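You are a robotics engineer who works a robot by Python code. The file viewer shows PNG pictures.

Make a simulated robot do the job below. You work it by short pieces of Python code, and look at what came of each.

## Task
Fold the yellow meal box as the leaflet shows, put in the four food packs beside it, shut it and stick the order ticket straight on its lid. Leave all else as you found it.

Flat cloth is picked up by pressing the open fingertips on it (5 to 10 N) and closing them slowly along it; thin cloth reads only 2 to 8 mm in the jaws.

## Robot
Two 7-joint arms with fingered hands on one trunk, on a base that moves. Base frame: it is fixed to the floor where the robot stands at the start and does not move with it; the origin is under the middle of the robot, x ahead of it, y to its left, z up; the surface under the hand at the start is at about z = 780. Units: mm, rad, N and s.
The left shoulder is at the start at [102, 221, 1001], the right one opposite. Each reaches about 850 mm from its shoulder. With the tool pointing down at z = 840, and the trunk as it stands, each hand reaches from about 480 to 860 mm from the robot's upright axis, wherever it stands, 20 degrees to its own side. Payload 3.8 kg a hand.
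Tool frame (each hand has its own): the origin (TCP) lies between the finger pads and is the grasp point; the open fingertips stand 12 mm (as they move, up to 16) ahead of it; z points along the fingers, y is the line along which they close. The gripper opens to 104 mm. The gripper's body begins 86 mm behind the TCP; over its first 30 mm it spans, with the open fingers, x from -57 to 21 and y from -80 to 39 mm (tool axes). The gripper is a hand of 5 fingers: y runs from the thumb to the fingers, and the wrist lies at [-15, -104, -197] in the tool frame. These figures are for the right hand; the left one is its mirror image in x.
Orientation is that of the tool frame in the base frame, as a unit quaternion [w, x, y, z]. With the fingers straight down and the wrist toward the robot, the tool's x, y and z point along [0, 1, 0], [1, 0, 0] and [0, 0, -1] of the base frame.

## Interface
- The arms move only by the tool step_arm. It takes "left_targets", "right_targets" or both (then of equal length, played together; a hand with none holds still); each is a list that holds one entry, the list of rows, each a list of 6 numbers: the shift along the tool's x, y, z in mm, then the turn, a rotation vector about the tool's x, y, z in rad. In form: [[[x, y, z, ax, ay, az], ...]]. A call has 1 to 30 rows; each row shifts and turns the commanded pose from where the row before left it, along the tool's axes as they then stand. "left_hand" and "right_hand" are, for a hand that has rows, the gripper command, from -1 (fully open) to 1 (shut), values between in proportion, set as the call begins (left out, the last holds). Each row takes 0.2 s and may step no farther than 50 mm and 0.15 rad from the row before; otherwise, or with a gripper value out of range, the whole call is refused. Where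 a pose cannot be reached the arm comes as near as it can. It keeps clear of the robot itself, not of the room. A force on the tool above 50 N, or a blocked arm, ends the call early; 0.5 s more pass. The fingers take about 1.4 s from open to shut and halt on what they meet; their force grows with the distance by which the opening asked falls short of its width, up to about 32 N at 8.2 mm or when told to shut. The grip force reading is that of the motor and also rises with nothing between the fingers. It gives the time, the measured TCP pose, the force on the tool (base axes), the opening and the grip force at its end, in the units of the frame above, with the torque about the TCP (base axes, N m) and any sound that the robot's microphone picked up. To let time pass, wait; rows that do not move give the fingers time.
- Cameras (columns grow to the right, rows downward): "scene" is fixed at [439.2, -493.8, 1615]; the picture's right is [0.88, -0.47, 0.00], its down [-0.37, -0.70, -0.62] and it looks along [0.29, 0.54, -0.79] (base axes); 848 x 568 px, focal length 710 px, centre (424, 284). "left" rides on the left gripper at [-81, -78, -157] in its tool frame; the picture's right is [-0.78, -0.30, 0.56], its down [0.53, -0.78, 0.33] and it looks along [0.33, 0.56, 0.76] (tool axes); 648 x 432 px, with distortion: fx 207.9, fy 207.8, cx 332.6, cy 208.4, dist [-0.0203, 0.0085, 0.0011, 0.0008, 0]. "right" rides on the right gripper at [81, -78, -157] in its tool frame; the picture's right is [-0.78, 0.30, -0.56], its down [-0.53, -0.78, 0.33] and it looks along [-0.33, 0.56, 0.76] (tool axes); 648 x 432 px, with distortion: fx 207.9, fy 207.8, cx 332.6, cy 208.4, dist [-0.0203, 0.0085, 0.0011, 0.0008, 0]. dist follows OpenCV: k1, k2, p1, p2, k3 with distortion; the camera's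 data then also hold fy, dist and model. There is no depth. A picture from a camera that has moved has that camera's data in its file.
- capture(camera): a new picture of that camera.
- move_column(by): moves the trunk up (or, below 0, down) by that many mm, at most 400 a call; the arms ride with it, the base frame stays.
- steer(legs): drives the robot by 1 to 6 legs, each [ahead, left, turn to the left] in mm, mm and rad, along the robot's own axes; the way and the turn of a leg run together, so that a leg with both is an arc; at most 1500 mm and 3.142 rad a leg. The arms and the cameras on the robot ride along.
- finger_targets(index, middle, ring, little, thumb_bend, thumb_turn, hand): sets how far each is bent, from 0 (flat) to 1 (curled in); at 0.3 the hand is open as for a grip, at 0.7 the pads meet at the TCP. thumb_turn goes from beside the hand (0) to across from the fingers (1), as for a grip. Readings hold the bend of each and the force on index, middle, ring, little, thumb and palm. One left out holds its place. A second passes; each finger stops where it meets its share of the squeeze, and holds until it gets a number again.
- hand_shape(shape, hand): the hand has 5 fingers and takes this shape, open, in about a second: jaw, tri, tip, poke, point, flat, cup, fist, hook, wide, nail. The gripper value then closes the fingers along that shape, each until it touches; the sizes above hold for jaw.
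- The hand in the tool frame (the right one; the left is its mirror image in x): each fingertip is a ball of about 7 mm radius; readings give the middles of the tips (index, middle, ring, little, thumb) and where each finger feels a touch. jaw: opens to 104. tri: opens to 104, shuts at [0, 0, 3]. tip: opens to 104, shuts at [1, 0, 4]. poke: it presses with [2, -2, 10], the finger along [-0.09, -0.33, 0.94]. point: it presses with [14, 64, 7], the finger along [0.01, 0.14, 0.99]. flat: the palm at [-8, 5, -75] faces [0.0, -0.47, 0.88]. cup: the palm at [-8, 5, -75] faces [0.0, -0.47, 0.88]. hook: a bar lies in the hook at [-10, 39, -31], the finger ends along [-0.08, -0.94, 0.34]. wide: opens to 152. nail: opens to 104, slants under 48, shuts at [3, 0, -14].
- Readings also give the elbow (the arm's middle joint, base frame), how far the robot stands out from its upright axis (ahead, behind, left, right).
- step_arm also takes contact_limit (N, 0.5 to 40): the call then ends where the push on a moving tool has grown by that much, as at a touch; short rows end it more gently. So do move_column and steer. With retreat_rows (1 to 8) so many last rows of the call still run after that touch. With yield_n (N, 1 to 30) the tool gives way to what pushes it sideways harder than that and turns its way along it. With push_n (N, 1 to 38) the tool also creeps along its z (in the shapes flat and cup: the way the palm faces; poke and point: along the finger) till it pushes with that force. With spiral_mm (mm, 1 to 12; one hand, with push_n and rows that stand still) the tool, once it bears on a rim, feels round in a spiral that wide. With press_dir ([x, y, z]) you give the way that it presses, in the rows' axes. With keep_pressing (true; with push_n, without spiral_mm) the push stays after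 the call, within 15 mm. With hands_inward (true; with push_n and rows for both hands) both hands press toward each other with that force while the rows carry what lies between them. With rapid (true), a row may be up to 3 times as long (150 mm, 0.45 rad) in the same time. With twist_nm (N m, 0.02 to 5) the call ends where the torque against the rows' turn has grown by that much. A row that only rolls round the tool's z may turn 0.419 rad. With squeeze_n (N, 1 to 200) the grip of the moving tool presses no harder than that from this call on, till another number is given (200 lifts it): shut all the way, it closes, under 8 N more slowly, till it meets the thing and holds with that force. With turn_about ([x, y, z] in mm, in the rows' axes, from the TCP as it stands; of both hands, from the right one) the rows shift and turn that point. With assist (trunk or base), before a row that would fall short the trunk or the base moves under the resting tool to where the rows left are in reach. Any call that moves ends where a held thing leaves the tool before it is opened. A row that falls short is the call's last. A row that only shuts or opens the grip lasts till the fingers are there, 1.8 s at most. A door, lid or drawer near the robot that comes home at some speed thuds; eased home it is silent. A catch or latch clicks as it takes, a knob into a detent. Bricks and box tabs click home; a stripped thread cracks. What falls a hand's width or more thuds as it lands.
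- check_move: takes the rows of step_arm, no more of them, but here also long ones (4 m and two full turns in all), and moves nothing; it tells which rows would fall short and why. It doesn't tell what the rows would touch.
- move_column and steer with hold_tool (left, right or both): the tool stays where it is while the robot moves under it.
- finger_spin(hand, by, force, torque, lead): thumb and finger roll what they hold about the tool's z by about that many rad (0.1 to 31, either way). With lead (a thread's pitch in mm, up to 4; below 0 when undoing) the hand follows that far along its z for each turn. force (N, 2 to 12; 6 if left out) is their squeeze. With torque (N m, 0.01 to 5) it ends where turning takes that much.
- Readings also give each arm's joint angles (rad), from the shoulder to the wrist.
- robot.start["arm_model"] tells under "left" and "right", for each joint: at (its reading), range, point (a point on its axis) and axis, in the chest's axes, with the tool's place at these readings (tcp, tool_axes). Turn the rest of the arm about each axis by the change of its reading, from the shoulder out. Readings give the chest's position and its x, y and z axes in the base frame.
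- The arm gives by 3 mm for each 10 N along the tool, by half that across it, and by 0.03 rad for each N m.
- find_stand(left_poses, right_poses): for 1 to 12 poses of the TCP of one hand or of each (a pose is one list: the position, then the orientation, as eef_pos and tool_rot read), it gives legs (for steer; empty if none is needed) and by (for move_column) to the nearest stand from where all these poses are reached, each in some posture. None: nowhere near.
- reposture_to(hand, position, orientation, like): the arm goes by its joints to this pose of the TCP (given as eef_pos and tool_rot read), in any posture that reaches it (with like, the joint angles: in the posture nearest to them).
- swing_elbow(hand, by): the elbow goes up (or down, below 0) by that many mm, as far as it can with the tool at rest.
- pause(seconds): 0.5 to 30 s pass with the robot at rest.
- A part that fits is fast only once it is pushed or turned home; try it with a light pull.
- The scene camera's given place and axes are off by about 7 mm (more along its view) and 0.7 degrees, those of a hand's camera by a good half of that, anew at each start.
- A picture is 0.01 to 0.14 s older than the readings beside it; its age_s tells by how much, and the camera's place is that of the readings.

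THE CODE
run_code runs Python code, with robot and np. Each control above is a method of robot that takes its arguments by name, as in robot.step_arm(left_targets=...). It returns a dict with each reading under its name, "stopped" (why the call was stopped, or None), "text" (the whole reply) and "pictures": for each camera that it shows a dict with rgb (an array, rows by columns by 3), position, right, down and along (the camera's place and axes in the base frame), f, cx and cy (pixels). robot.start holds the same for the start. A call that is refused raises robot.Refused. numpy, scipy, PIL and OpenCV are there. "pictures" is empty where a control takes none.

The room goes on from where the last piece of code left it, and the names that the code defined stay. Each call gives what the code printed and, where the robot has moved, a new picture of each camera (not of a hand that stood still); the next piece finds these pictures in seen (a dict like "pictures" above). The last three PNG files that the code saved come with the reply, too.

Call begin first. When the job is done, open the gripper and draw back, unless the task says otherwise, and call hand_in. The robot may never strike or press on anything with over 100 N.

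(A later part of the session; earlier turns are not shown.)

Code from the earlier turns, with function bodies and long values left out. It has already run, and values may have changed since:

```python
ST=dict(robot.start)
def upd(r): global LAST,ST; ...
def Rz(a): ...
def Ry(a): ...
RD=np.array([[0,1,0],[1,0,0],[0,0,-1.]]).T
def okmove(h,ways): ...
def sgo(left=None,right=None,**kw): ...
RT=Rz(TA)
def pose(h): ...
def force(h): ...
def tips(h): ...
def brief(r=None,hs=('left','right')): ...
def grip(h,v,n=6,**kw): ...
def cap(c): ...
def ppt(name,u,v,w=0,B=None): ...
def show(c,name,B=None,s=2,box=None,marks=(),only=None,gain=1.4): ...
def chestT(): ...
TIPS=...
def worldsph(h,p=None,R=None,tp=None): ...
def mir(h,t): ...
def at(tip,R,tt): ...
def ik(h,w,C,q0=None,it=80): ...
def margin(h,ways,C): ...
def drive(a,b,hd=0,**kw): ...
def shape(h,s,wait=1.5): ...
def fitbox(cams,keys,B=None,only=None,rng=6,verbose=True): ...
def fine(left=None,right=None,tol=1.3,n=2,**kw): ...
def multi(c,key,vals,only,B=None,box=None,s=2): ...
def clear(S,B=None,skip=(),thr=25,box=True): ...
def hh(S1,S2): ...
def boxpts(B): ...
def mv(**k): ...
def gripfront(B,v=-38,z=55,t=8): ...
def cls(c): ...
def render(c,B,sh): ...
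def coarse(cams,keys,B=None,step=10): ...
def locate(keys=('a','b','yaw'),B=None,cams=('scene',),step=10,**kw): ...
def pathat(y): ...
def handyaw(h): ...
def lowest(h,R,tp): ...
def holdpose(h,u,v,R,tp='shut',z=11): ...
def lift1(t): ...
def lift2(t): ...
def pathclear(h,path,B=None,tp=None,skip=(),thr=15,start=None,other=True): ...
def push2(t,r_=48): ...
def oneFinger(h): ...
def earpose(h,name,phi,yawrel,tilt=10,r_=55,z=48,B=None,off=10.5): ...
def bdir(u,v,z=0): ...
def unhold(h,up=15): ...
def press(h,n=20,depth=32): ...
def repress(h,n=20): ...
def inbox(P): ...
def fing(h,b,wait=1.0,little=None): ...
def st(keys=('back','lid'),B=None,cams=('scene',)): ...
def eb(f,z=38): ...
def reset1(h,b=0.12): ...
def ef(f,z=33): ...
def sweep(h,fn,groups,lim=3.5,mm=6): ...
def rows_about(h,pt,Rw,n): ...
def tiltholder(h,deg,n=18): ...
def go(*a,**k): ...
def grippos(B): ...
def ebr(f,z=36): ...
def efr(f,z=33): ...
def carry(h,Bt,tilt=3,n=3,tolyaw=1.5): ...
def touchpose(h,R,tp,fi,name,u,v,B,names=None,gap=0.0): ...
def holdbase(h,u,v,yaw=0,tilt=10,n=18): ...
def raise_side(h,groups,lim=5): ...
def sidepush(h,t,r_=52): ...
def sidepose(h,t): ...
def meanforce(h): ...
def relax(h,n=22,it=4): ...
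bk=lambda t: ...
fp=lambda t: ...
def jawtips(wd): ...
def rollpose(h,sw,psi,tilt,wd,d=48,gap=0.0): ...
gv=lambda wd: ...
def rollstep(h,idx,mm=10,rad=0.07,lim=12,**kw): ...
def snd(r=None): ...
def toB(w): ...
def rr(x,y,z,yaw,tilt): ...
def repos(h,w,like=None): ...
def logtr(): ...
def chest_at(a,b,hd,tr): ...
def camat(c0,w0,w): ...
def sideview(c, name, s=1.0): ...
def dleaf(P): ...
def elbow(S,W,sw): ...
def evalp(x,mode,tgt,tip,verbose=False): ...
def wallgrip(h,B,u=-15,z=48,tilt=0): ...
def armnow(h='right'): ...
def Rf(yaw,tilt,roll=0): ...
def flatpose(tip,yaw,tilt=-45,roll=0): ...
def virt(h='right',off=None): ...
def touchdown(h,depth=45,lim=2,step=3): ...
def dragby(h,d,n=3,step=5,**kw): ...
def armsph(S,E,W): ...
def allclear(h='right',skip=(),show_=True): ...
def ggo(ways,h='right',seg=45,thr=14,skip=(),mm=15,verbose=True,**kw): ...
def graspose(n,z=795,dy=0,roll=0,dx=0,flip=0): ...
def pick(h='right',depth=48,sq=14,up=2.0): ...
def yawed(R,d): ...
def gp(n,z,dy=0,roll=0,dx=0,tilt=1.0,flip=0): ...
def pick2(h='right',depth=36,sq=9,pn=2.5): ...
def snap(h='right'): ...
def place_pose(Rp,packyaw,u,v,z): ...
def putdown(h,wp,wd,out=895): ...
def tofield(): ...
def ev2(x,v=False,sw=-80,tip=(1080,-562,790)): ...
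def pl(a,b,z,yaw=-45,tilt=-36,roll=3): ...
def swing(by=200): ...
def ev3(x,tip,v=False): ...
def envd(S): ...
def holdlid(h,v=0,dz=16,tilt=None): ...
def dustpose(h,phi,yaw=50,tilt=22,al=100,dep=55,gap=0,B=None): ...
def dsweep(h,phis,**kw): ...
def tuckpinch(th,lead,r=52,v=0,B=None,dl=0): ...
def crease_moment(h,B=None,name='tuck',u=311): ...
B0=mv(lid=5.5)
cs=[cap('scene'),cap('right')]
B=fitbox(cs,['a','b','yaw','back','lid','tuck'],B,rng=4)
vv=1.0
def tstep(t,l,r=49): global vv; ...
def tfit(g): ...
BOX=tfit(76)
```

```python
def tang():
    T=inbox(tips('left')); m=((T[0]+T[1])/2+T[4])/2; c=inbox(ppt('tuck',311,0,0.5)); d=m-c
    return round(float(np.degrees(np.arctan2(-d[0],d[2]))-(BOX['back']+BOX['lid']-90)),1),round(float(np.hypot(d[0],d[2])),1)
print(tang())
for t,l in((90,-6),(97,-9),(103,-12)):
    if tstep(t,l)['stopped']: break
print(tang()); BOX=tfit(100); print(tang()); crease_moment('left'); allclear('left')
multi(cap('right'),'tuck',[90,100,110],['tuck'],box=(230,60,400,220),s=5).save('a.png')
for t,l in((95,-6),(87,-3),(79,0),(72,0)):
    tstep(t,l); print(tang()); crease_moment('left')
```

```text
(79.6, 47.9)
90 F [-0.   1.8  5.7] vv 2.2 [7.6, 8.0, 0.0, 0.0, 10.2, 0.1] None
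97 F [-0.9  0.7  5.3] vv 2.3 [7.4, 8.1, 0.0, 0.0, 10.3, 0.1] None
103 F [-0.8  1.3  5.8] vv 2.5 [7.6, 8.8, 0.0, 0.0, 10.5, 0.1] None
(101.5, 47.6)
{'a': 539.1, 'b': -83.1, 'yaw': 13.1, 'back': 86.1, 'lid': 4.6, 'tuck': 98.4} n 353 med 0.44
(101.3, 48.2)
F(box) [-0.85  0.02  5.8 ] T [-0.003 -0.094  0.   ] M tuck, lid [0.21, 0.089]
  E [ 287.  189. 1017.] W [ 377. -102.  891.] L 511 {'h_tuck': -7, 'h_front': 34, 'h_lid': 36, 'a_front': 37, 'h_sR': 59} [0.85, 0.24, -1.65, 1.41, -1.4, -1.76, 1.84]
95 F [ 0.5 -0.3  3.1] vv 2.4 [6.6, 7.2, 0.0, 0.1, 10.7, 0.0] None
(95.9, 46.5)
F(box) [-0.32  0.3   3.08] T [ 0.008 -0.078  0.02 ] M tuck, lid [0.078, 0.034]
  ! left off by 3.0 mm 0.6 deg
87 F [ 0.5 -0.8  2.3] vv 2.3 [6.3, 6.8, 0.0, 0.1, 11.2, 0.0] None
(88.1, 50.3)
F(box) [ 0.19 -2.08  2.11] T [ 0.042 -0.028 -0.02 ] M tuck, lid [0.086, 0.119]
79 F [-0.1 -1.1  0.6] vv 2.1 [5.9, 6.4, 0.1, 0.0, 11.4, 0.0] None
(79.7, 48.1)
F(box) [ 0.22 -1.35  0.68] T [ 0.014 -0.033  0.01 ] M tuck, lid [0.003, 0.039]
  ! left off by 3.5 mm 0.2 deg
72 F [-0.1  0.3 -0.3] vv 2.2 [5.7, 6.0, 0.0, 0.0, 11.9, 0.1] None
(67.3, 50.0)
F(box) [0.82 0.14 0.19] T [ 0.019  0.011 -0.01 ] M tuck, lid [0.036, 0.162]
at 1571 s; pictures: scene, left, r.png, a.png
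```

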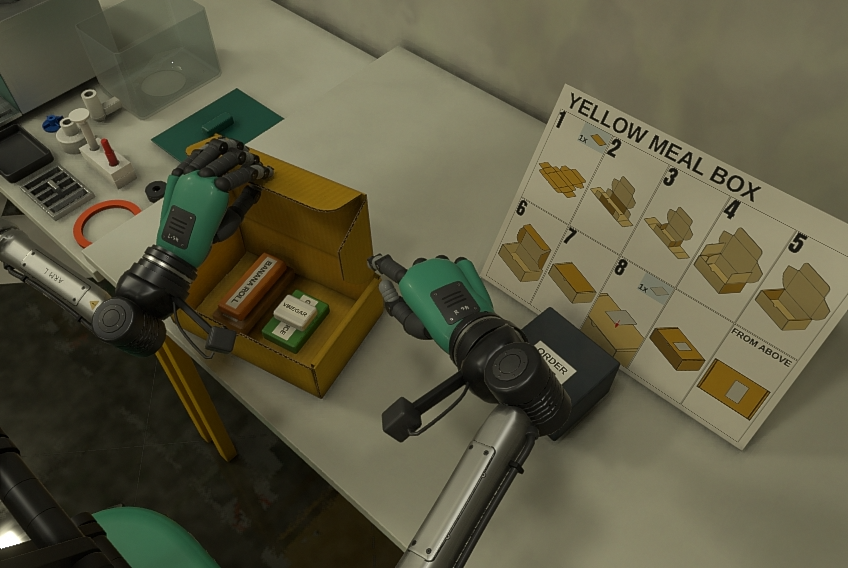

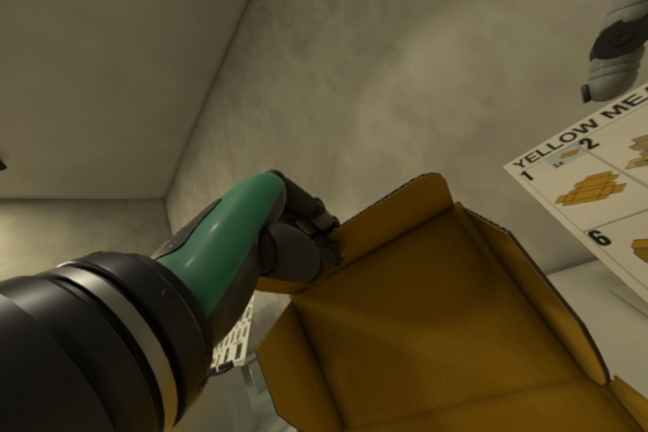

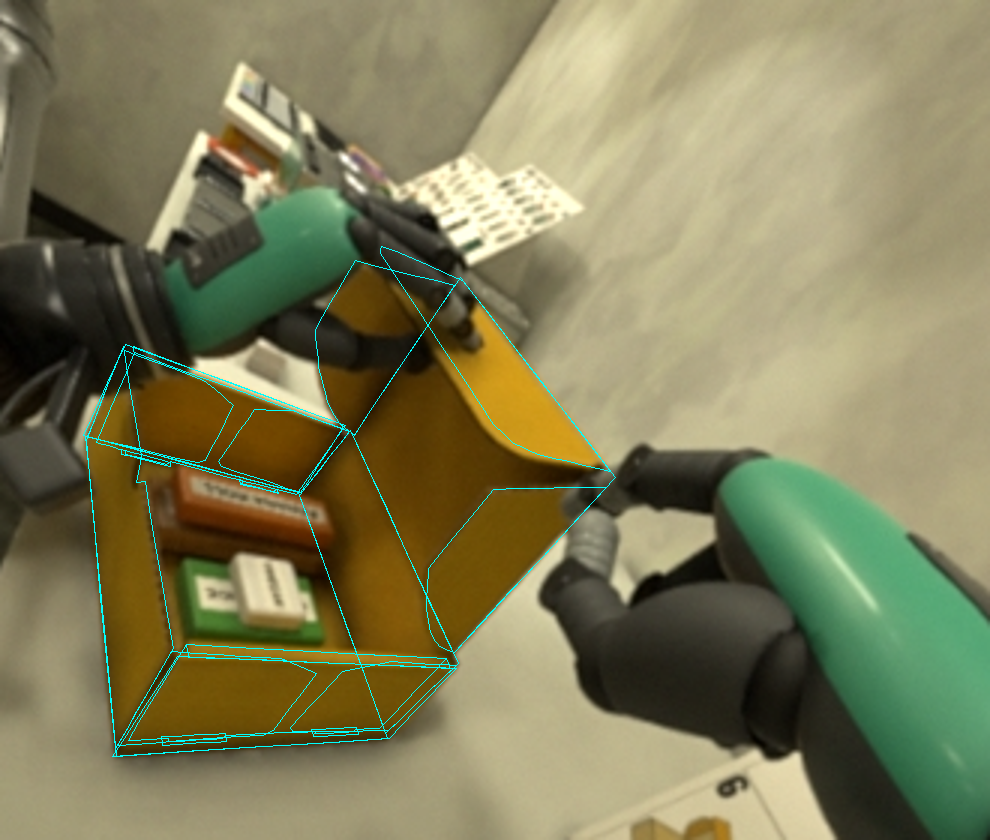

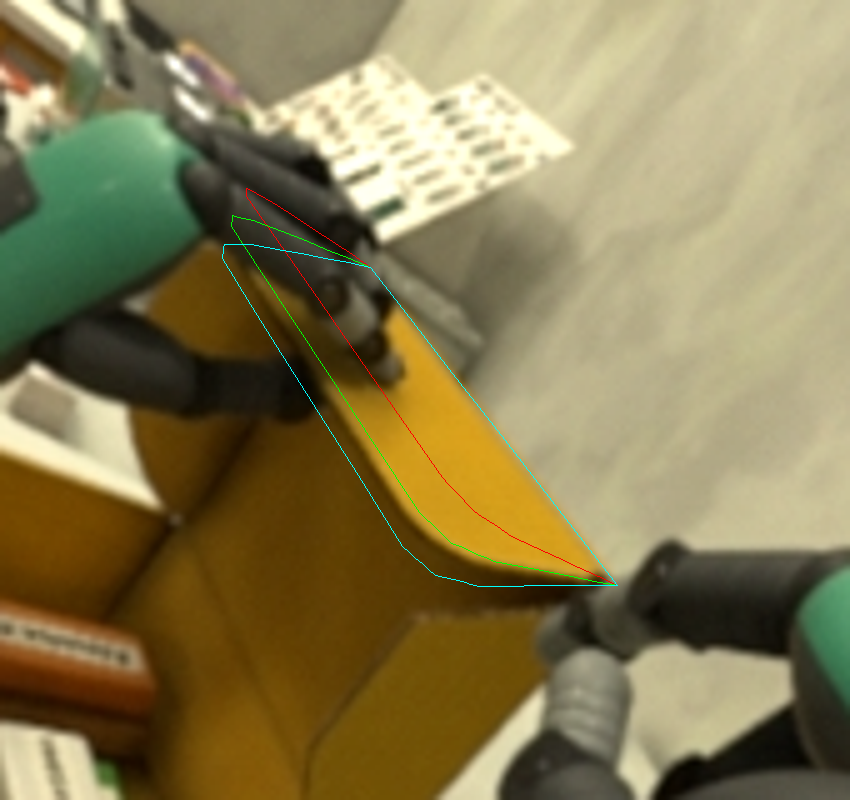

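```python
grip('left',gv(40),6,squeeze_n=12)
p,R=pose('left'); sgo(left=(p+R@np.array([0,0,-55.]),R),mm=8,contact_limit=3)
p,R=pose('left'); wl=(p+[0,90,70],Rf(-15,35))
print(pathclear('left',[(p+[-10,10,50],R),wl],mv(tuck=70),thr=30))
ggo([(p+[-10,10,50],R),wl],'left',seg=70,thr=8)
BOX=tfit(70)
BOX=fitbox([cap('scene'),cap('right'),cap('left')],['a','b','yaw','back','lid','tuck','dL','dR','front'],BOX,rng=3)
show(cap('scene'),'s.png',s=3,box=(130,80,450,420)); show(cap('left'),'l.png',s=2)
```

```text
t 1576.6 stopped: None
  left [ 517.3  -85.5 1046.8] z [ 0.93  0.2  -0.3 ] y [0.29 0.06 0.95] F [ 0.1 -0.3  0. ] w 38.6 ff [0.0, 0.0, 0.0, 0.0, 0.0, 0.2]
  > stops so far: 1
{}
  E [ 278.  219. 1015.] W [ 290. -108. 1057.] L 371 {} [0.8, 0.34, -1.44, 2.06, -1.17, -1.73, 1.31]
  E [ 270.  259. 1025.] W [ 286.  -61. 1100.] L 318 {} [0.79, 0.48, -1.33, 2.26, -0.91, -1.63, 1.23]
  E [ 263.  294. 1041.] W [ 292.  -19. 1140.] L 281 {} [0.79, 0.61, -1.19, 2.4, -0.6, -1.52, 1.17]
  E [ 251.  330. 1064.] W [ 306.   27. 1179.] L 259 {} [0.8, 0.75, -1.01, 2.48, -0.2, -1.42, 1.12]
  E [ 242.  362. 1097.] W [ 330.   70. 1222.] L 259 {} [0.86, 0.89, -0.83, 2.48, 0.26, -1.31, 1.02]
{'a': 538.2, 'b': -82.8, 'yaw': 13.0, 'back': 86.3, 'lid': 0.8, 'tuck': 70.5} n 420 med 0.49
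{'a': 538.1, 'b': -82.4, 'yaw': 13.0, 'back': 85.6, 'lid': 2.0, 'tuck': 69.9, 'dL': 85.4, 'dR': 89.5, 'front': 87.9} n 554 med 0.5
at 1582 s; pictures: scene, left, r.png, s.png, l.png
```

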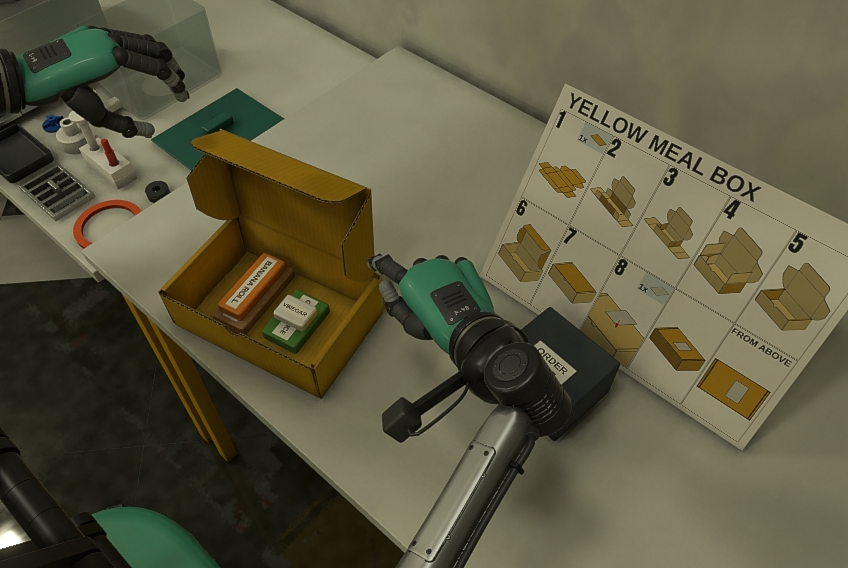

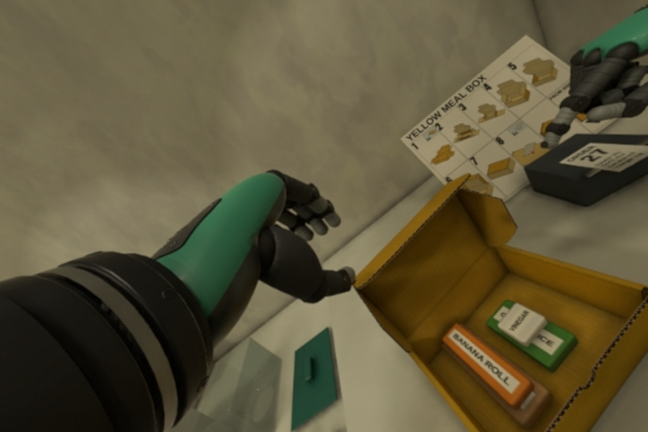

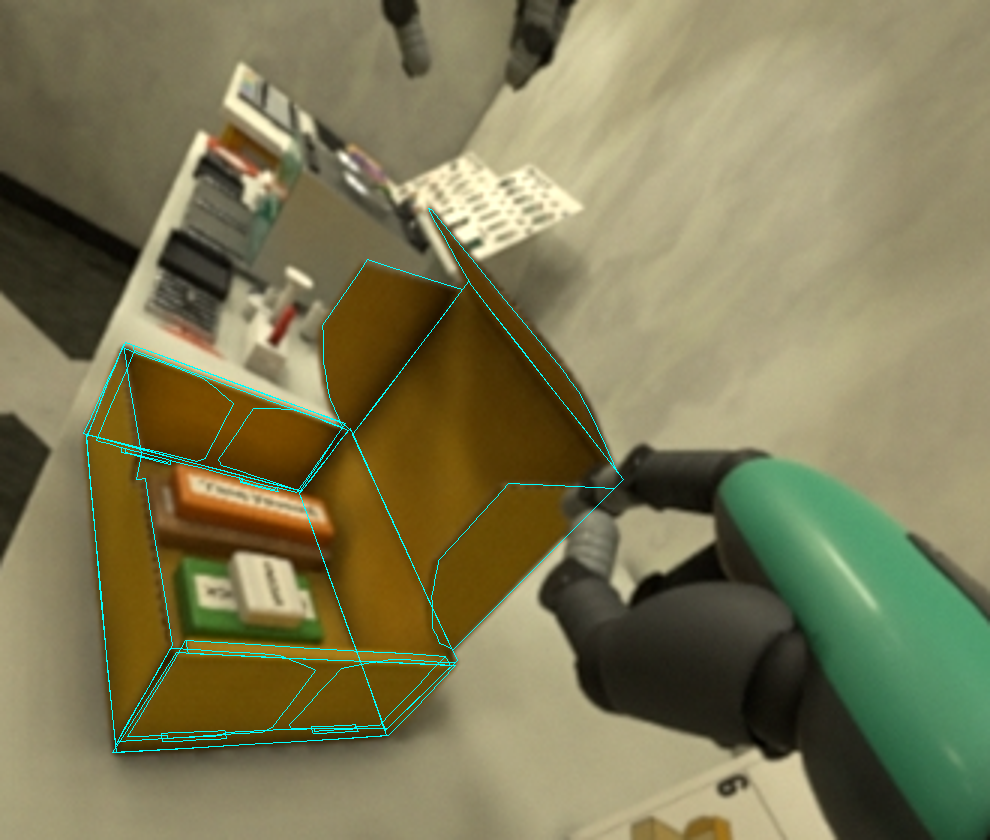

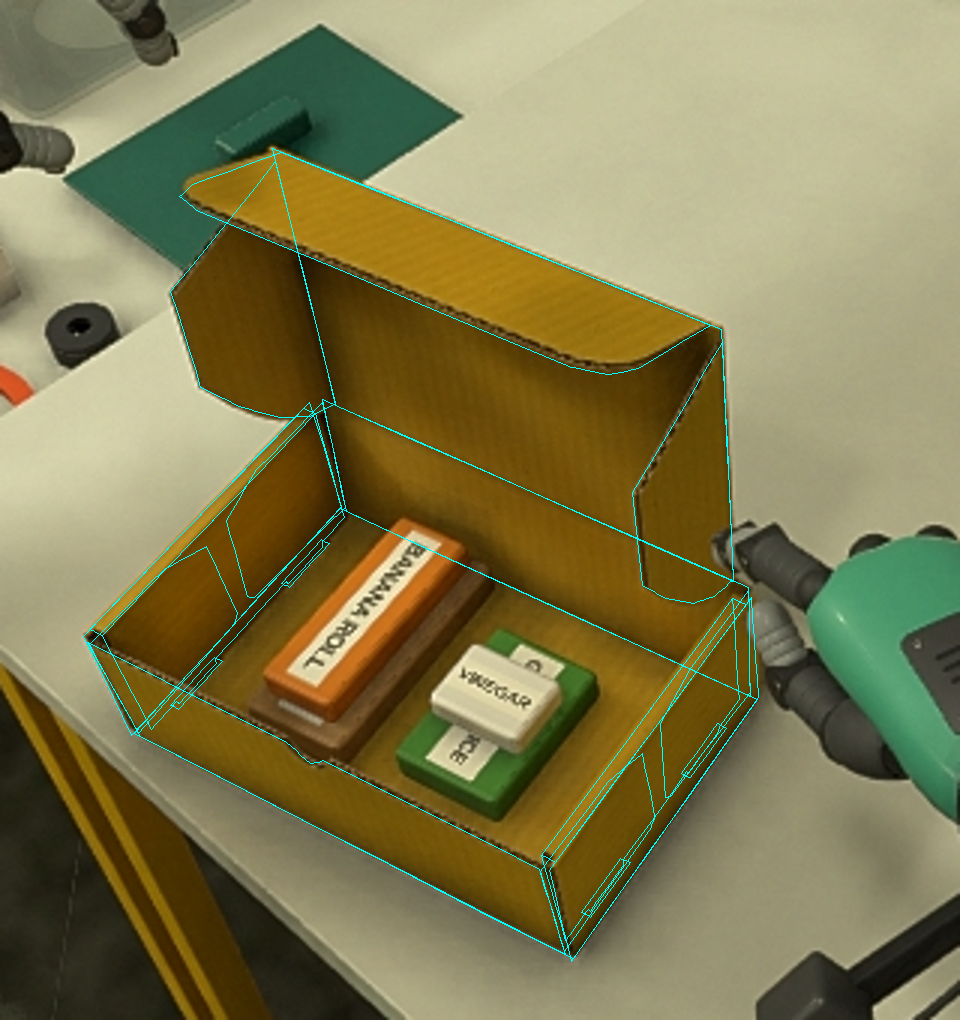

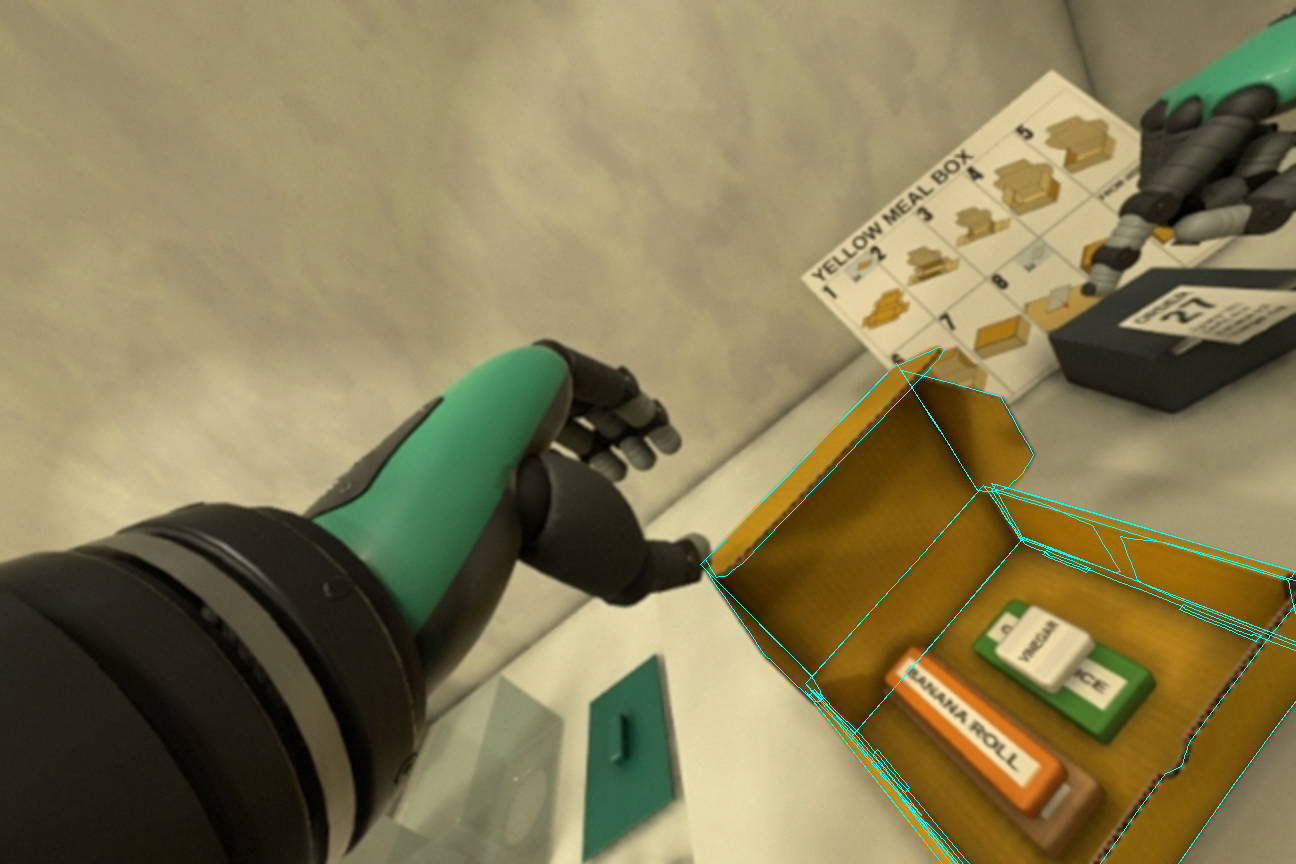

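```python
from scipy.optimize import brentq
def closepose(phi,th,v=15,sf=28,D=62.6,B=None,rf=8.0,rt=8.0,info=False):
    """phi: lid angle from upright (abs), th: tuck angle"""
    B=dict(B or BOX); B['lid']=phi+90-B['back']; B['tuck']=th
    f=ppt('lid',311-sf,v,-rf,B)
    r=brentq(lambda r:np.linalg.norm(ppt('tuck',311+r,v,-rt,B)-f)-D,5,100); t=ppt('tuck',311+r,v,-rt,B)
    y=(f-t)/D; x=Rz(B['yaw'])@np.array([0,1,0.]); z=np.cross(x,y); R=np.c_[x,y,z]
    w=((f+t)/2-3.4*z,R)
    if info: print(phi,th,'r',round(r,1),'tilt',round(float(np.degrees(np.arcsin(y[2]))),1),'thumb',np.round(inbox(t)),'tip',np.round(inbox(ppt('tuck',383,v,0,B)),1),clear(worldsph('right',*w,jawtips(D-14.6)),B,thr=12))
    return w
CP=[(-2,70),(0,80),(5,88),(20,88),(35,88),(48,90),(55,103),(63,103),(70,103)]
ws=[closepose(*c,info=True) for c in CP]
w_in=(ws[0][0]-45*ws[0][1][:,2],ws[0][1])
C=chestT(); q=None
for w in [w_in]+ws:
    q,e,mg,P=ik('right',w,C,q); print(np.round(w[0]),round(e,1),round(mg,2),np.round(q,2))
def backstop(gap=0,v=55,z=28,yaw=-100,tilt=5):
    R=Rz(BOX['yaw']+yaw)@Ry(-tilt)@RD
    return at(ppt('back',79+z,v,-8-gap),R,mir('left',TIPS['point'][0]))
wb=backstop(); q,e,mg,P=ik('left',wb,C); print(np.round(wb[0]),e,mg,np.round(q,2),np.round(P[3]),np.round(P[5]))
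Sb=worldsph('left',*wb,'point'); print(clear(Sb,thr=30),[hh(Sb,worldsph('right',*w,jawtips(48))) for w in ws])
```

```text
-2 70 r 37.0 tilt -52.3 thumb [ 59.  15. 254.] tip [ 23.7  15.  259.6] {'lid': -1, 'tuck': -1}
0 80 r 39.7 tilt -43.1 thumb [ 47.  15. 248.] tip [ 14.1  15.  245.3] {'lid': -1, 'tuck': -1}
5 88 r 42.4 tilt -31.8 thumb [ 29.  15. 238.] tip [ -0.3  15.  228.4] {'lid': -1, 'tuck': -1}
20 88 r 42.4 tilt -16.8 thumb [-10.  15. 218.] tip [-36.1  15.  201.2] {'lid': -1, 'tuck': -1}
35 88 r 42.4 tilt -1.8 thumb [-43.  15. 189.] tip [-63.7  15.  165.7] {'lid': -1, 'tuck': -1}
48 90 r 43.2 tilt 12.9 thumb [-64.  15. 155.] tip [-77.6  15.  128.3] {'lid': -1, 'tuck': -1}
55 103 r 48.9 tilt 31.7 thumb [-67.  15. 125.] tip [-68.1  15.  100.3] {'lid': -1, 'tuck': -1}
63 103 r 48.9 tilt 39.7 thumb [-72.  15. 103.] tip [-69.6  15.   78.8] {'lid': -1, 'tuck': -1}
70 103 r 48.9 tilt 46.7 thumb [-74.  15.  84.] tip [-68.4  15.   60. ] {'lid': -1, 'tuck': -1, 'front': 1}
[ 648.  -42. 1039.] 116.6 -0.27 [ 1.55 -0.23 -0.9   0.33  0.85 -1.92  0.27]
[ 614.  -50. 1011.] 69.7 -0.27 [ 1.5  -0.24 -0.9   0.33  0.87 -1.89  0.28]
[ 605.  -51. 1009.] 14.6 -0.27 [ 1.52 -0.26 -0.89  0.33  0.88 -1.77  0.28]
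[ 591.  -55. 1004.] 0.0 0.36 [ 1.48  0.09 -1.27  0.99  1.22 -1.65  0.61]
[555. -63. 992.] 0.0 0.43 [ 1.32  0.34 -1.22  1.57  0.99 -1.57  0.87]
[523. -70. 971.] 0.0 0.47 [ 1.06  0.47 -1.13  1.94  0.6  -1.54  0.98]
[501. -76. 945.] 0.0 0.36 [ 0.68  0.51 -1.02  2.16  0.12 -1.44  0.94]
[494. -77. 924.] 0.0 0.31 [ 0.36  0.57 -1.02  2.2  -0.44 -1.12  1.07]
[486. -79. 906.] 0.0 0.36 [ 0.24  0.59 -1.04  2.15 -0.74 -0.98  1.24]
[482. -80. 889.] 0.0 0.45 [ 0.17  0.59 -1.05  2.07 -1.04 -0.89  1.46]
[623.  56. 803.] 2.749280996239296e-13 0.17130967283315657 [ 0.91  0.31 -0.64  0.77  1.4  -1.32 -1.47] [ 312.  221. 1054.] [632. 177. 990.]
{'back': -2, 'lid': 1, 'eBL': 6, 'dL': 7, 'sL': 11, 'iL': 14, 'tL': 17, 'base': 21, 'table': 21} [113, 114, 115, 120, 126, 130, 130, 130, 129]
at 1582 s; pictures: none, as the robot has not moved
```

```python
CP=[(-3,90,18),(8,88,21),(20,88,24),(35,88,28),(48,90,28),(55,103,28),(63,103,28),(68,103,28)]
ws=[closepose(p_,t_,sf=s_,info=True) for p_,t_,s_ in CP]
w_in=(ws[0][0]+bdir(5,0,45),ws[0][1])
for a in (53,90):
  C=chest_at(a,-67,0,299); q=None; print([ (round(ik('right',w,C)[1],1),round(ik('right',w,C)[2],2)) for w in [w_in]+ws])
for kw in (dict(v=60,yaw=-112,tilt=15),dict(v=60,yaw=-110,tilt=25),dict(v=60,yaw=-110,tilt=5)):
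  wb=backstop(**kw); Sb=worldsph('left',*wb,'point')
  for a in (53,90):
    q,e,mg,P=ik('left',wb,chest_at(a,-67,0,299)); print(kw,a,round(e,1),round(mg,2),np.round(q,2),np.round(P[3]),np.round(P[5]))
  print(clear(Sb,mv(lid=52,tuck=90),thr=30),clear(Sb,thr=30))
```

```text
-3 90 r 48.9 tilt -27.5 thumb [ 45.  15. 243.] tip [ 21.2  15.  236.3] {'lid': -1, 'tuck': -1}
8 88 r 46.9 tilt -21.3 thumb [ 16.  15. 234.] tip [ -8.   15.  223.7] {'lid': -1, 'tuck': -1}
20 88 r 45.1 tilt -12.4 thumb [-13.  15. 217.] tip [-36.1  15.  201.2] {'lid': -1, 'tuck': -1}
35 88 r 42.4 tilt -1.8 thumb [-43.  15. 189.] tip [-63.7  15.  165.7] {'lid': -1, 'tuck': -1}
48 90 r 43.2 tilt 12.9 thumb [-64.  15. 155.] tip [-77.6  15.  128.3] {'lid': -1, 'tuck': -1}
55 103 r 48.9 tilt 31.7 thumb [-67.  15. 125.] tip [-68.1  15.  100.3] {'lid': -1, 'tuck': -1}
63 103 r 48.9 tilt 39.7 thumb [-72.  15. 103.] tip [-69.6  15.   78.8] {'lid': -1, 'tuck': -1}
68 103 r 48.9 tilt 44.7 thumb [-73.  15.  89.] tip [-69.   15.   65.3] {'lid': -1, 'tuck': -1, 'front': 5}
[(np.float64(0.0), np.float64(0.33)), (np.float64(0.0), np.float64(0.39)), (np.float64(0.0), np.float64(0.41)), (np.float64(0.0), np.float64(0.44)), (np.float64(0.0), np.float64(0.45)), (np.float64(0.0), np.float64(0.35)), (np.float64(0.0), np.float64(0.31)), (np.float64(0.0), np.float64(0.36)), (np.float64(0.0), np.float64(0.42))]
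[(np.float64(0.0), np.float64(0.35)), (np.float64(0.0), np.float64(0.38)), (np.float64(0.0), np.float64(0.4)), (np.float64(0.0), np.float64(0.42)), (np.float64(0.0), np.float64(0.41)), (np.float64(0.0), np.float64(0.24)), (np.float64(0.0), np.float64(0.22)), (np.float64(0.0), np.float64(0.28)), (np.float64(0.0), np.float64(0.34))]
{'v': 60, 'yaw': -112, 'tilt': 15} 53 39.6 -0.18 [ 1.03  0.2  -0.6   0.42  1.5  -1.48 -1.85] [ 331.  195. 1079.] [642. 197. 969.]
{'v': 60, 'yaw': -112, 'tilt': 15} 90 0.0 -0.24 [ 1.03  0.18 -0.56  0.36  1.48 -1.49 -1.9 ] [ 369.  191. 1079.] [674. 203. 955.]
{'back': -1, 'lid': 9, 'eBL': 17, 'dL': 20, 'sL': 21, 'base': 21, 'table': 21, 'iL': 23, 'tL': 28} {'back': -1, 'lid': 8, 'eBL': 17, 'dL': 18, 'sL': 21, 'base': 21, 'table': 21, 'iL': 23, 'tL': 28}
{'v': 60, 'yaw': -110, 'tilt': 25} 53 56.8 -0.13 [ 0.94  0.23 -0.53  0.47  1.63 -1.48 -1.89] [ 316.  207. 1060.] [623. 218. 940.]
{'v': 60, 'yaw': -110, 'tilt': 25} 90 18.4 -0.57 [ 1.11  0.12 -0.46  0.03  1.54 -1.53 -2.12] [ 382.  176. 1102.] [655. 224. 924.]
{'back': -1, 'lid': 13, 'eBL': 16, 'dL': 19, 'sL': 19, 'base': 21, 'table': 21, 'iL': 22, 'tL': 28} {'back': -1, 'lid': 12, 'eBL': 16, 'dL': 18, 'sL': 19, 'base': 21, 'table': 21, 'iL': 22, 'tL': 28}
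{'v': 60, 'yaw': -110, 'tilt': 5} 53 8.6 -0.29 [ 1.12  0.12 -0.57  0.31  1.3  -1.42 -1.8 ] [ 345.  174. 1101.] [656. 175. 992.]
{'v': 60, 'yaw': -110, 'tilt': 5} 90 0.0 0.19 [ 0.92  0.32 -0.71  0.79  1.45 -1.41 -1.59] [ 344.  228. 1055.] [663. 176. 990.]
{'back': -1, 'lid': 5, 'eBL': 15, 'dL': 19, 'sL': 20, 'iL': 21, 'base': 21, 'table': 21, 'tL': 26} {'back': -1, 'lid': 3, 'dL': 14, 'eBL': 15, 'sL': 20, 'iL': 21, 'base': 21, 'table': 21, 'tL': 26}
at 1582 s; pictures: none, as the robot has not moved
```

```python
wb=backstop(v=60,yaw=-108,tilt=10,z=32)
for tr in (299,240,190):
  for a,b,hd in ((53,-67,0),(100,-67,0),(90,-67,-8),(90,-10,-8),(70,-10,0)):
    C=chest_at(a,b,hd,tr); print(tr,a,b,hd,round(margin('right',[w_in,ws[0],ws[3],ws[5],ws[7]],C),2),round(margin('left',[wb],C),2))
```

```text
299 53 -67 0 0.31 -0.04
299 100 -67 0 0.19 0.27
299 90 -67 -8 0.3 0.43
299 90 -10 -8 0.21 0.44
299 70 -10 0 0.18 -0.07
240 53 -67 0 0.15 0.2
240 100 -67 0 0.03 0.57
240 90 -67 -8 0.14 0.62
240 90 -10 -8 0.05 0.67
240 70 -10 0 0.01 0.37
190 53 -67 0 0.03 0.49
190 100 -67 0 -0.22 0.57
190 90 -67 -8 0.03 0.59
190 90 -10 -8 -0.21 0.63
190 70 -10 0 -0.34 0.59
at 1582 s; pictures: none, as the robot has not moved
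```

```python
wl=(np.array([570,215,1070.]),Rf(-55,15))
print(pathclear('left',[wl],thr=40))
ggo([wl],'left',seg=120,mm=25)
p,R=pose('right'); ggo([(np.array([545,-290,1110.]),Rf(30,10))],'right',seg=120,mm=25)
drive(90,-67,-8)
shape('left','point',wait=0.5); shape('right','jaw',wait=0.5); grip('right',gv(48),7,squeeze_n=30)
brief(); print(ST['right_fingertips'])
```

```text
{}
  E [ 187.  415. 1150.] W [ 363.  147. 1225.] L 279 {'h_tuck': 65} [0.82, 1.2, -0.72, 2.41, 0.65, -0.9, 0.82]
  E [ 154.  433. 1188.] W [ 402.  222. 1231.] L 327 {} [0.86, 1.38, -0.72, 2.23, 1.2, -0.66, 0.31]
  E [ 158.  432. 1185.] W [ 450.  288. 1233.] L 391 {} [0.86, 1.36, -0.7, 1.98, 1.76, -0.76, -0.36]
  E [ 181.  422. 1170.] W [ 495.  348. 1235.] L 456 {} [0.9, 1.26, -0.66, 1.69, 1.94, -1.06, -0.72]
  E [ 165. -545. 1105.] W [ 481. -468. 1154.] L 444 {} [0.51, 1.09, -0.37, 1.75, 1.94, -0.97, -0.88]
  E [ 161. -557. 1133.] W [ 461. -440. 1200.] L 410 {} [0.59, 1.19, -0.42, 1.9, 1.75, -0.9, -0.49]
  E [ 168. -560. 1150.] W [ 445. -409. 1245.] L 385 {} [0.73, 1.22, -0.47, 2.0, 1.52, -0.98, -0.11]
  E [ 193. -552. 1152.] W [ 433. -370. 1285.] L 367 {} [0.89, 1.15, -0.53, 2.08, 1.3, -1.19, 0.22]
at [ 91.4 -70.4  -8.4] None
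t 1596.9 stopped: None
  left [ 639.8  144.3 1070.1] z [ 0.11 -0.23 -0.97] y [ 0.44 -0.86  0.26] F [-0.5  0.7 -0.2] w 0.0 ff [0.0, 0.0, 0.0, 0.1, 0.0, 0.0]
  right [ 549.1 -353.6 1108.7] z [ 0.16  0.07 -0.98] y [0.91 0.37 0.18] F [0.6 0.4 0.9] w 48.2 ff [0.0, 0.0, 0.1, 0.1, 0.0, 0.1]
  > stops so far: 1
[[6.5, 29.9, 4.0], [-11.1, 32.2, 4.9], [-27.2, 31.9, -0.6], [-43.4, 34.3, -12.5], [-0.5, -32.1, 2.4]]
at 1597 s; pictures: scene, right, left
```

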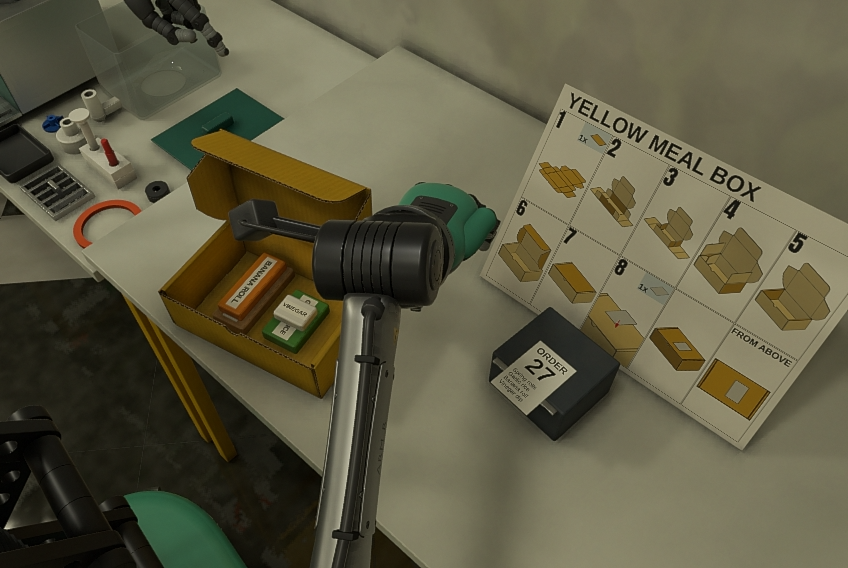

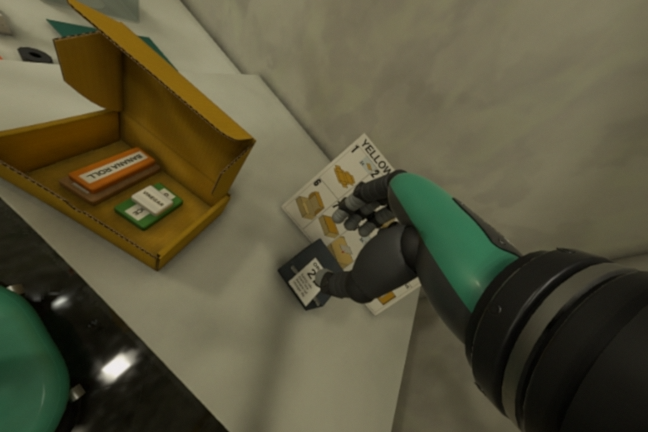

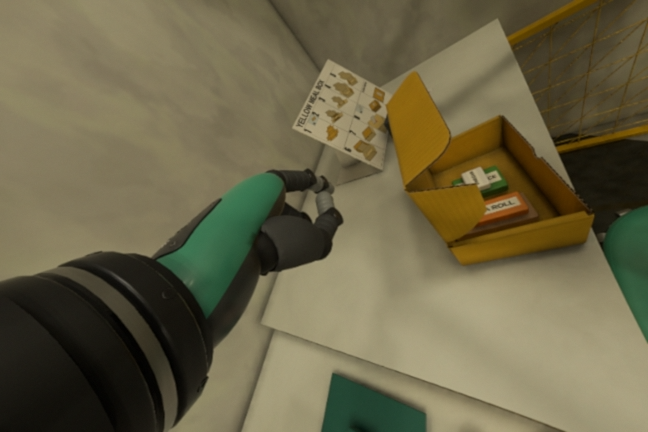

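```python
BOX=fitbox([cap('scene'),cap('right'),cap('left')],['a','b','yaw','back','lid','tuck'],BOX,rng=3)
w_a=closepose(-3,90,sf=18); w_a=(w_a[0]+bdir(3,0,0),w_a[1])
w_in=(w_a[0]+bdir(3,0,50),w_a[1])
way=[(np.array([600,-200,1120.]),Rf(15,-12)),w_in]
print(pathclear('right',way,thr=40))
ggo(way,'right',seg=90,mm=20,thr=10)
fine(right=w_in)
print(np.round(inbox(tips('right')),1))
show(cap('left'),'l.png',s=3,box=(300,0,620,290))
```

```text
{'a': 538.8, 'b': -81.4, 'yaw': 13.1, 'back': 85.9, 'lid': 1.8, 'tuck': 68.6} n 550 med 0.44
{'tuck': 24, 'lid': 26}
  E [ 269. -510. 1146.] W [ 483. -324. 1314.] L 407 {} [1.19, 0.77, -0.75, 1.91, 1.12, -1.55, 0.42]
  E [ 341. -431. 1171.] W [ 546. -231. 1335.] L 476 {'h_tuck': 69} [1.38, 0.43, -0.91, 1.6, 1.06, -1.74, 0.52]
  E [ 369. -367. 1188.] W [ 578. -145. 1313.] L 520 {'h_tuck': 45, 'h_lid': 56} [1.47, 0.21, -1.07, 1.36, 1.11, -1.74, 0.62]
  E [ 381. -285. 1218.] W [ 614.  -63. 1287.] L 578 {'h_tuck': 26, 'h_lid': 27} [1.59, -0.07, -1.25, 0.96, 1.24, -1.67, 0.6]
[[104.4  21.4 264.3]
 [106.    3.8 262.4]
 [108.2 -12.3 267.5]
 [115.8 -28.5 276.9]
 [ 50.2  14.6 294.4]]
at 1604 s; pictures: scene, right, l.png
```

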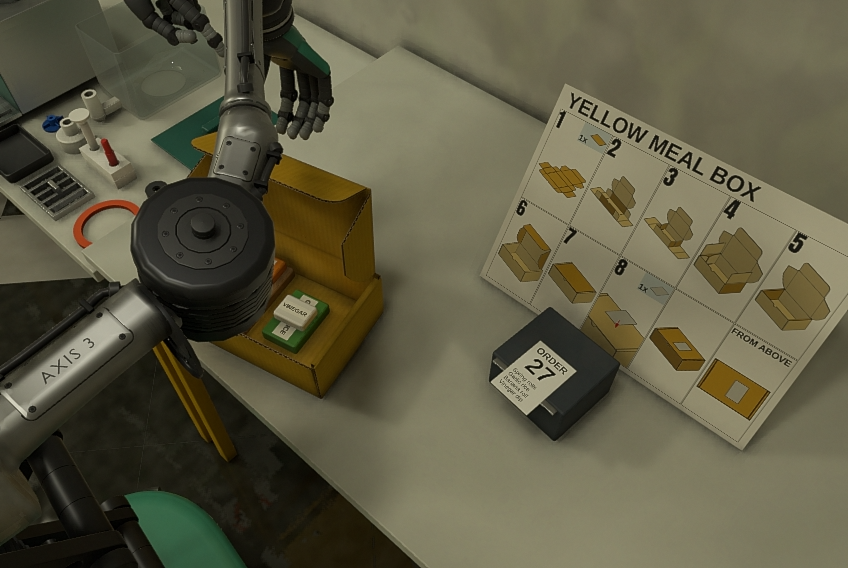

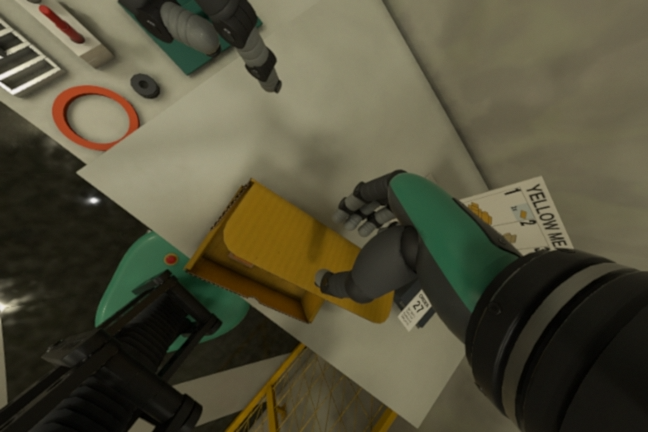

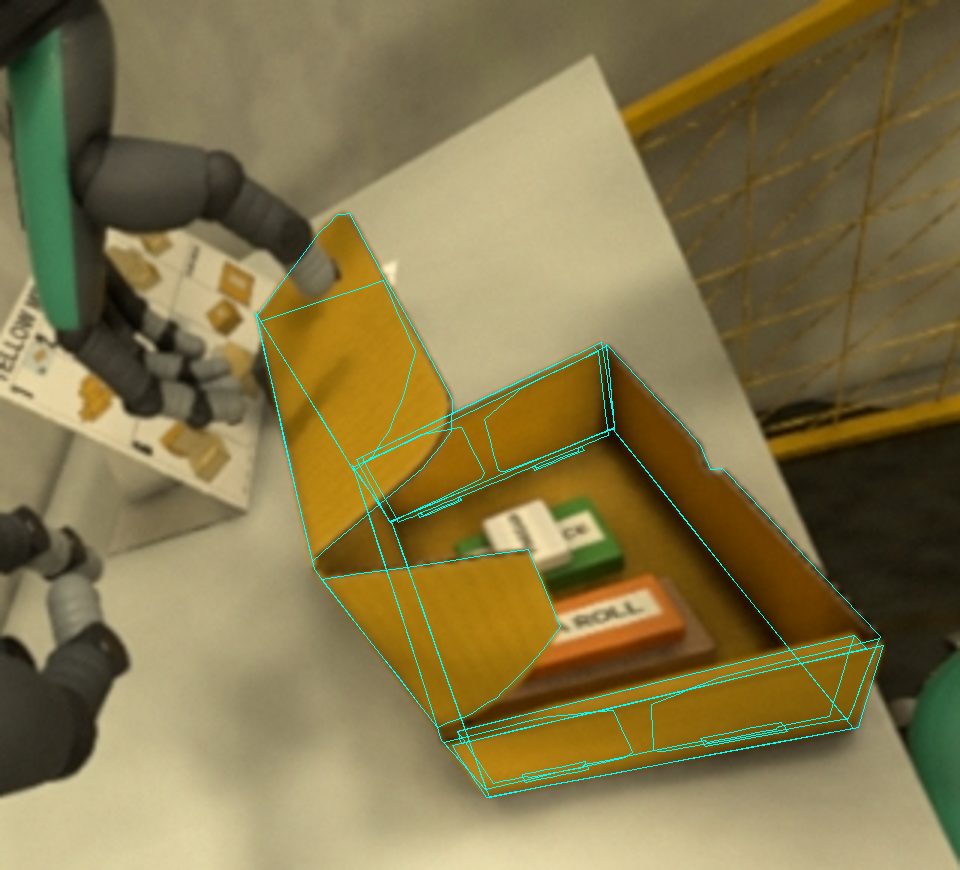

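```python
def cfit(phi,th,keys=('a','b','yaw','back','lid','tuck'),cams=('scene','left','right'),box=(300,0,620,290),s=3):
    cs=[cap(n) for n in cams]; B=mv(lid=phi+90-BOX['back'],tuck=th)
    B=fitbox(cs,list(keys),B,rng=4); print('  phi',round(B['back']+B['lid']-90,1))
    show(cs[1],'l.png',B,s=s,box=box); return B
def cgo(cs,mm=4,lim=9,**kw):
    r=sgo(right=[closepose(p_,t_,sf=s_,**kw) for p_,t_,s_ in cs],mm=mm,rad=0.05,contact_limit=lim); print('  Fbox',np.round(force('right')@Rz(BOX['yaw']),1),np.round(inbox(tips('right'))[[0,1,4]],1).tolist(),snd()); return r
sgo(right=(w_a[0]+bdir(0,0,9),w_a[1]),mm=5,contact_limit=6)
cgo([(8,88,21),(20,88,24)])
B=cfit(20,88)
```

```text
t 1606.1 stopped: None
  right [ 610.7  -51.9 1020.6] z [-0.45 -0.1  -0.89] y [ 0.87  0.2  -0.46] F [-1.2 -1.5  0.6] w 48.4 ff [0.0, 0.0, 0.0, 0.1, 1.3, 0.1]
  > stops so far: 1
t 1609.9 stopped: None
  right [553.2 -61.4 995. ] z [-0.21 -0.05 -0.98] y [ 0.95  0.23 -0.22] F [ 0.3 -0.   3.2] w 48.5 ff [0.6, 0.3, 0.0, 0.1, 2.6, 0.1]
  > stops so far: 1
  Fbox [ 0.3 -0.1  3.2] [[47.6, 21.9, 204.7], [49.0, 5.4, 203.1], [-13.9, 15.4, 219.2]] []
{'a': 540.7, 'b': -80.6, 'yaw': 13.3, 'back': 92.4, 'lid': 13.9, 'tuck': 90.1} n 412 med 0.72
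  phi 16.3
at 1610 s; pictures: scene, right, l.png
```

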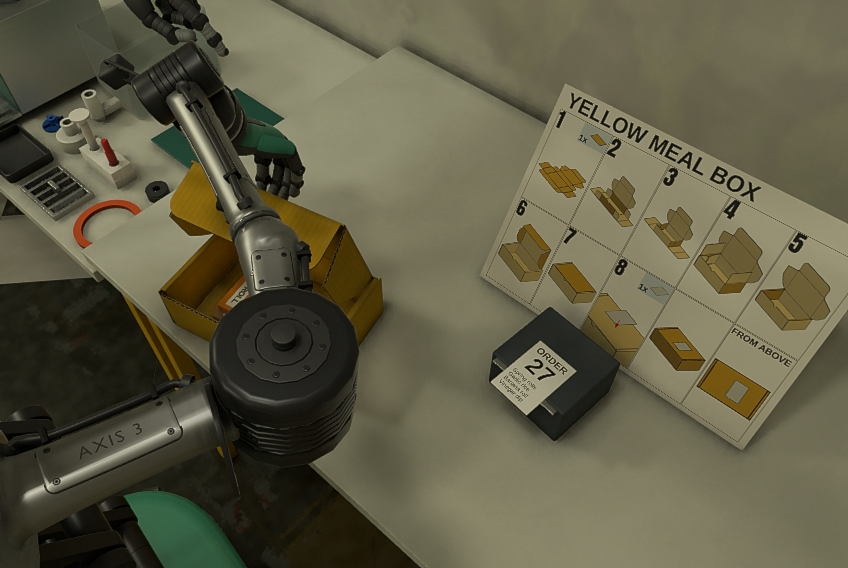

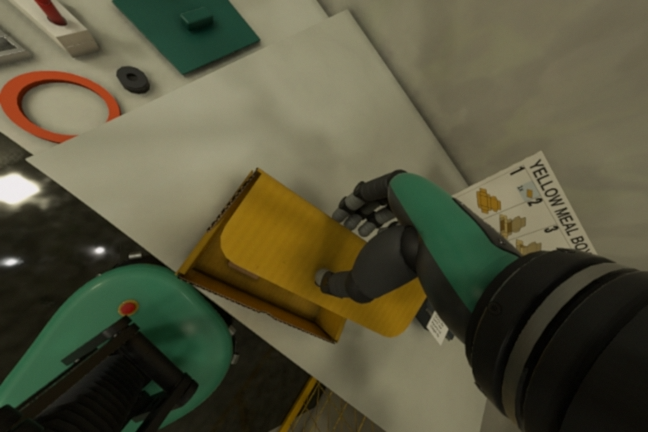

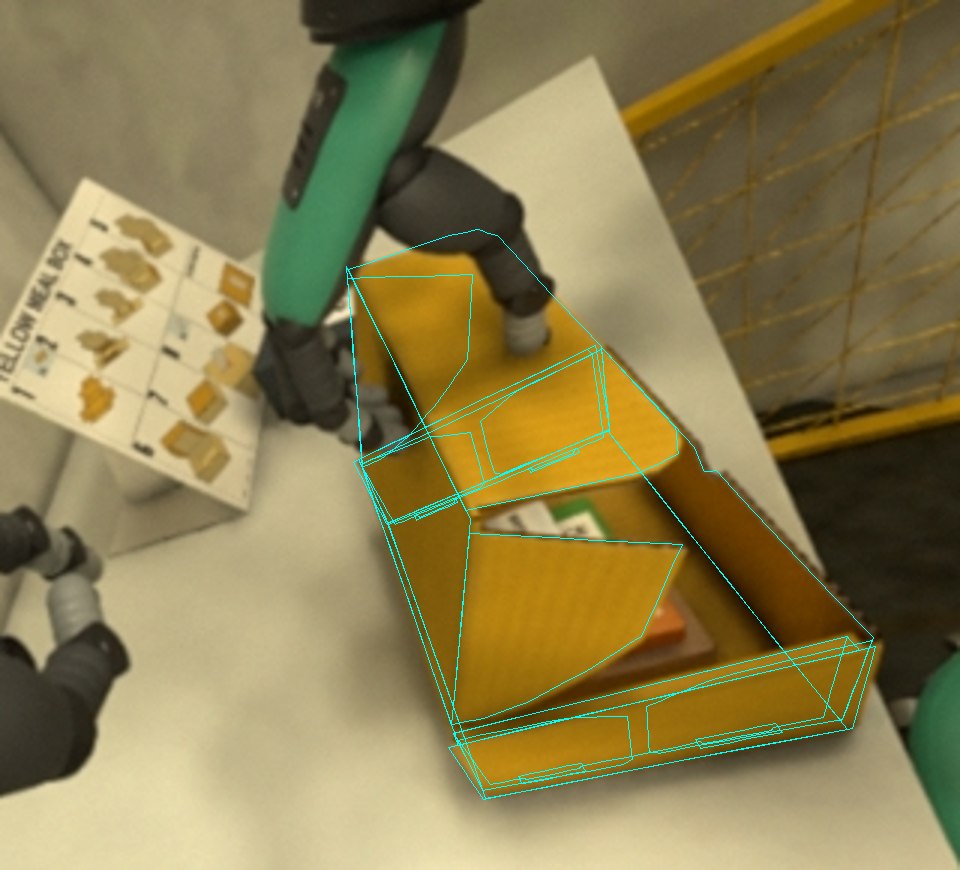

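```python
BOX=mv(a=538.5,b=-81.9,yaw=13.05,back=90)
cgo([(26,88,26),(34,88,28)])
B=cfit(34,88,keys=('back','lid','tuck','dL'))
show(cap('scene'),'s.png',B,s=4,box=(200,180,420,410),only=['dR','sR','tR','lid'])
show(cap('left'),'l2.png',False,s=6,box=(435,190,605,280))
```

```text
t 1612.8 stopped: None
  right [521.3 -70.1 971.7] z [-0.04 -0.01 -1.  ] y [ 0.97  0.22 -0.04] F [-0.7  1.   3.5] w 47.6 ff [1.4, 1.5, 0.0, 0.1, 2.1, 0.1]
  > stops so far: 1
  Fbox [-0.4  1.1  3.5] [[16.4, 20.8, 186.7], [16.8, 4.6, 186.0], [-46.8, 15.0, 190.1]] []
{'back': 90.0, 'lid': 32.9, 'tuck': 87.6, 'dL': 82.0} n 426 med 0.5
  phi 33.0
at 1613 s; pictures: scene, right, l.png, s.png, l2.png
```

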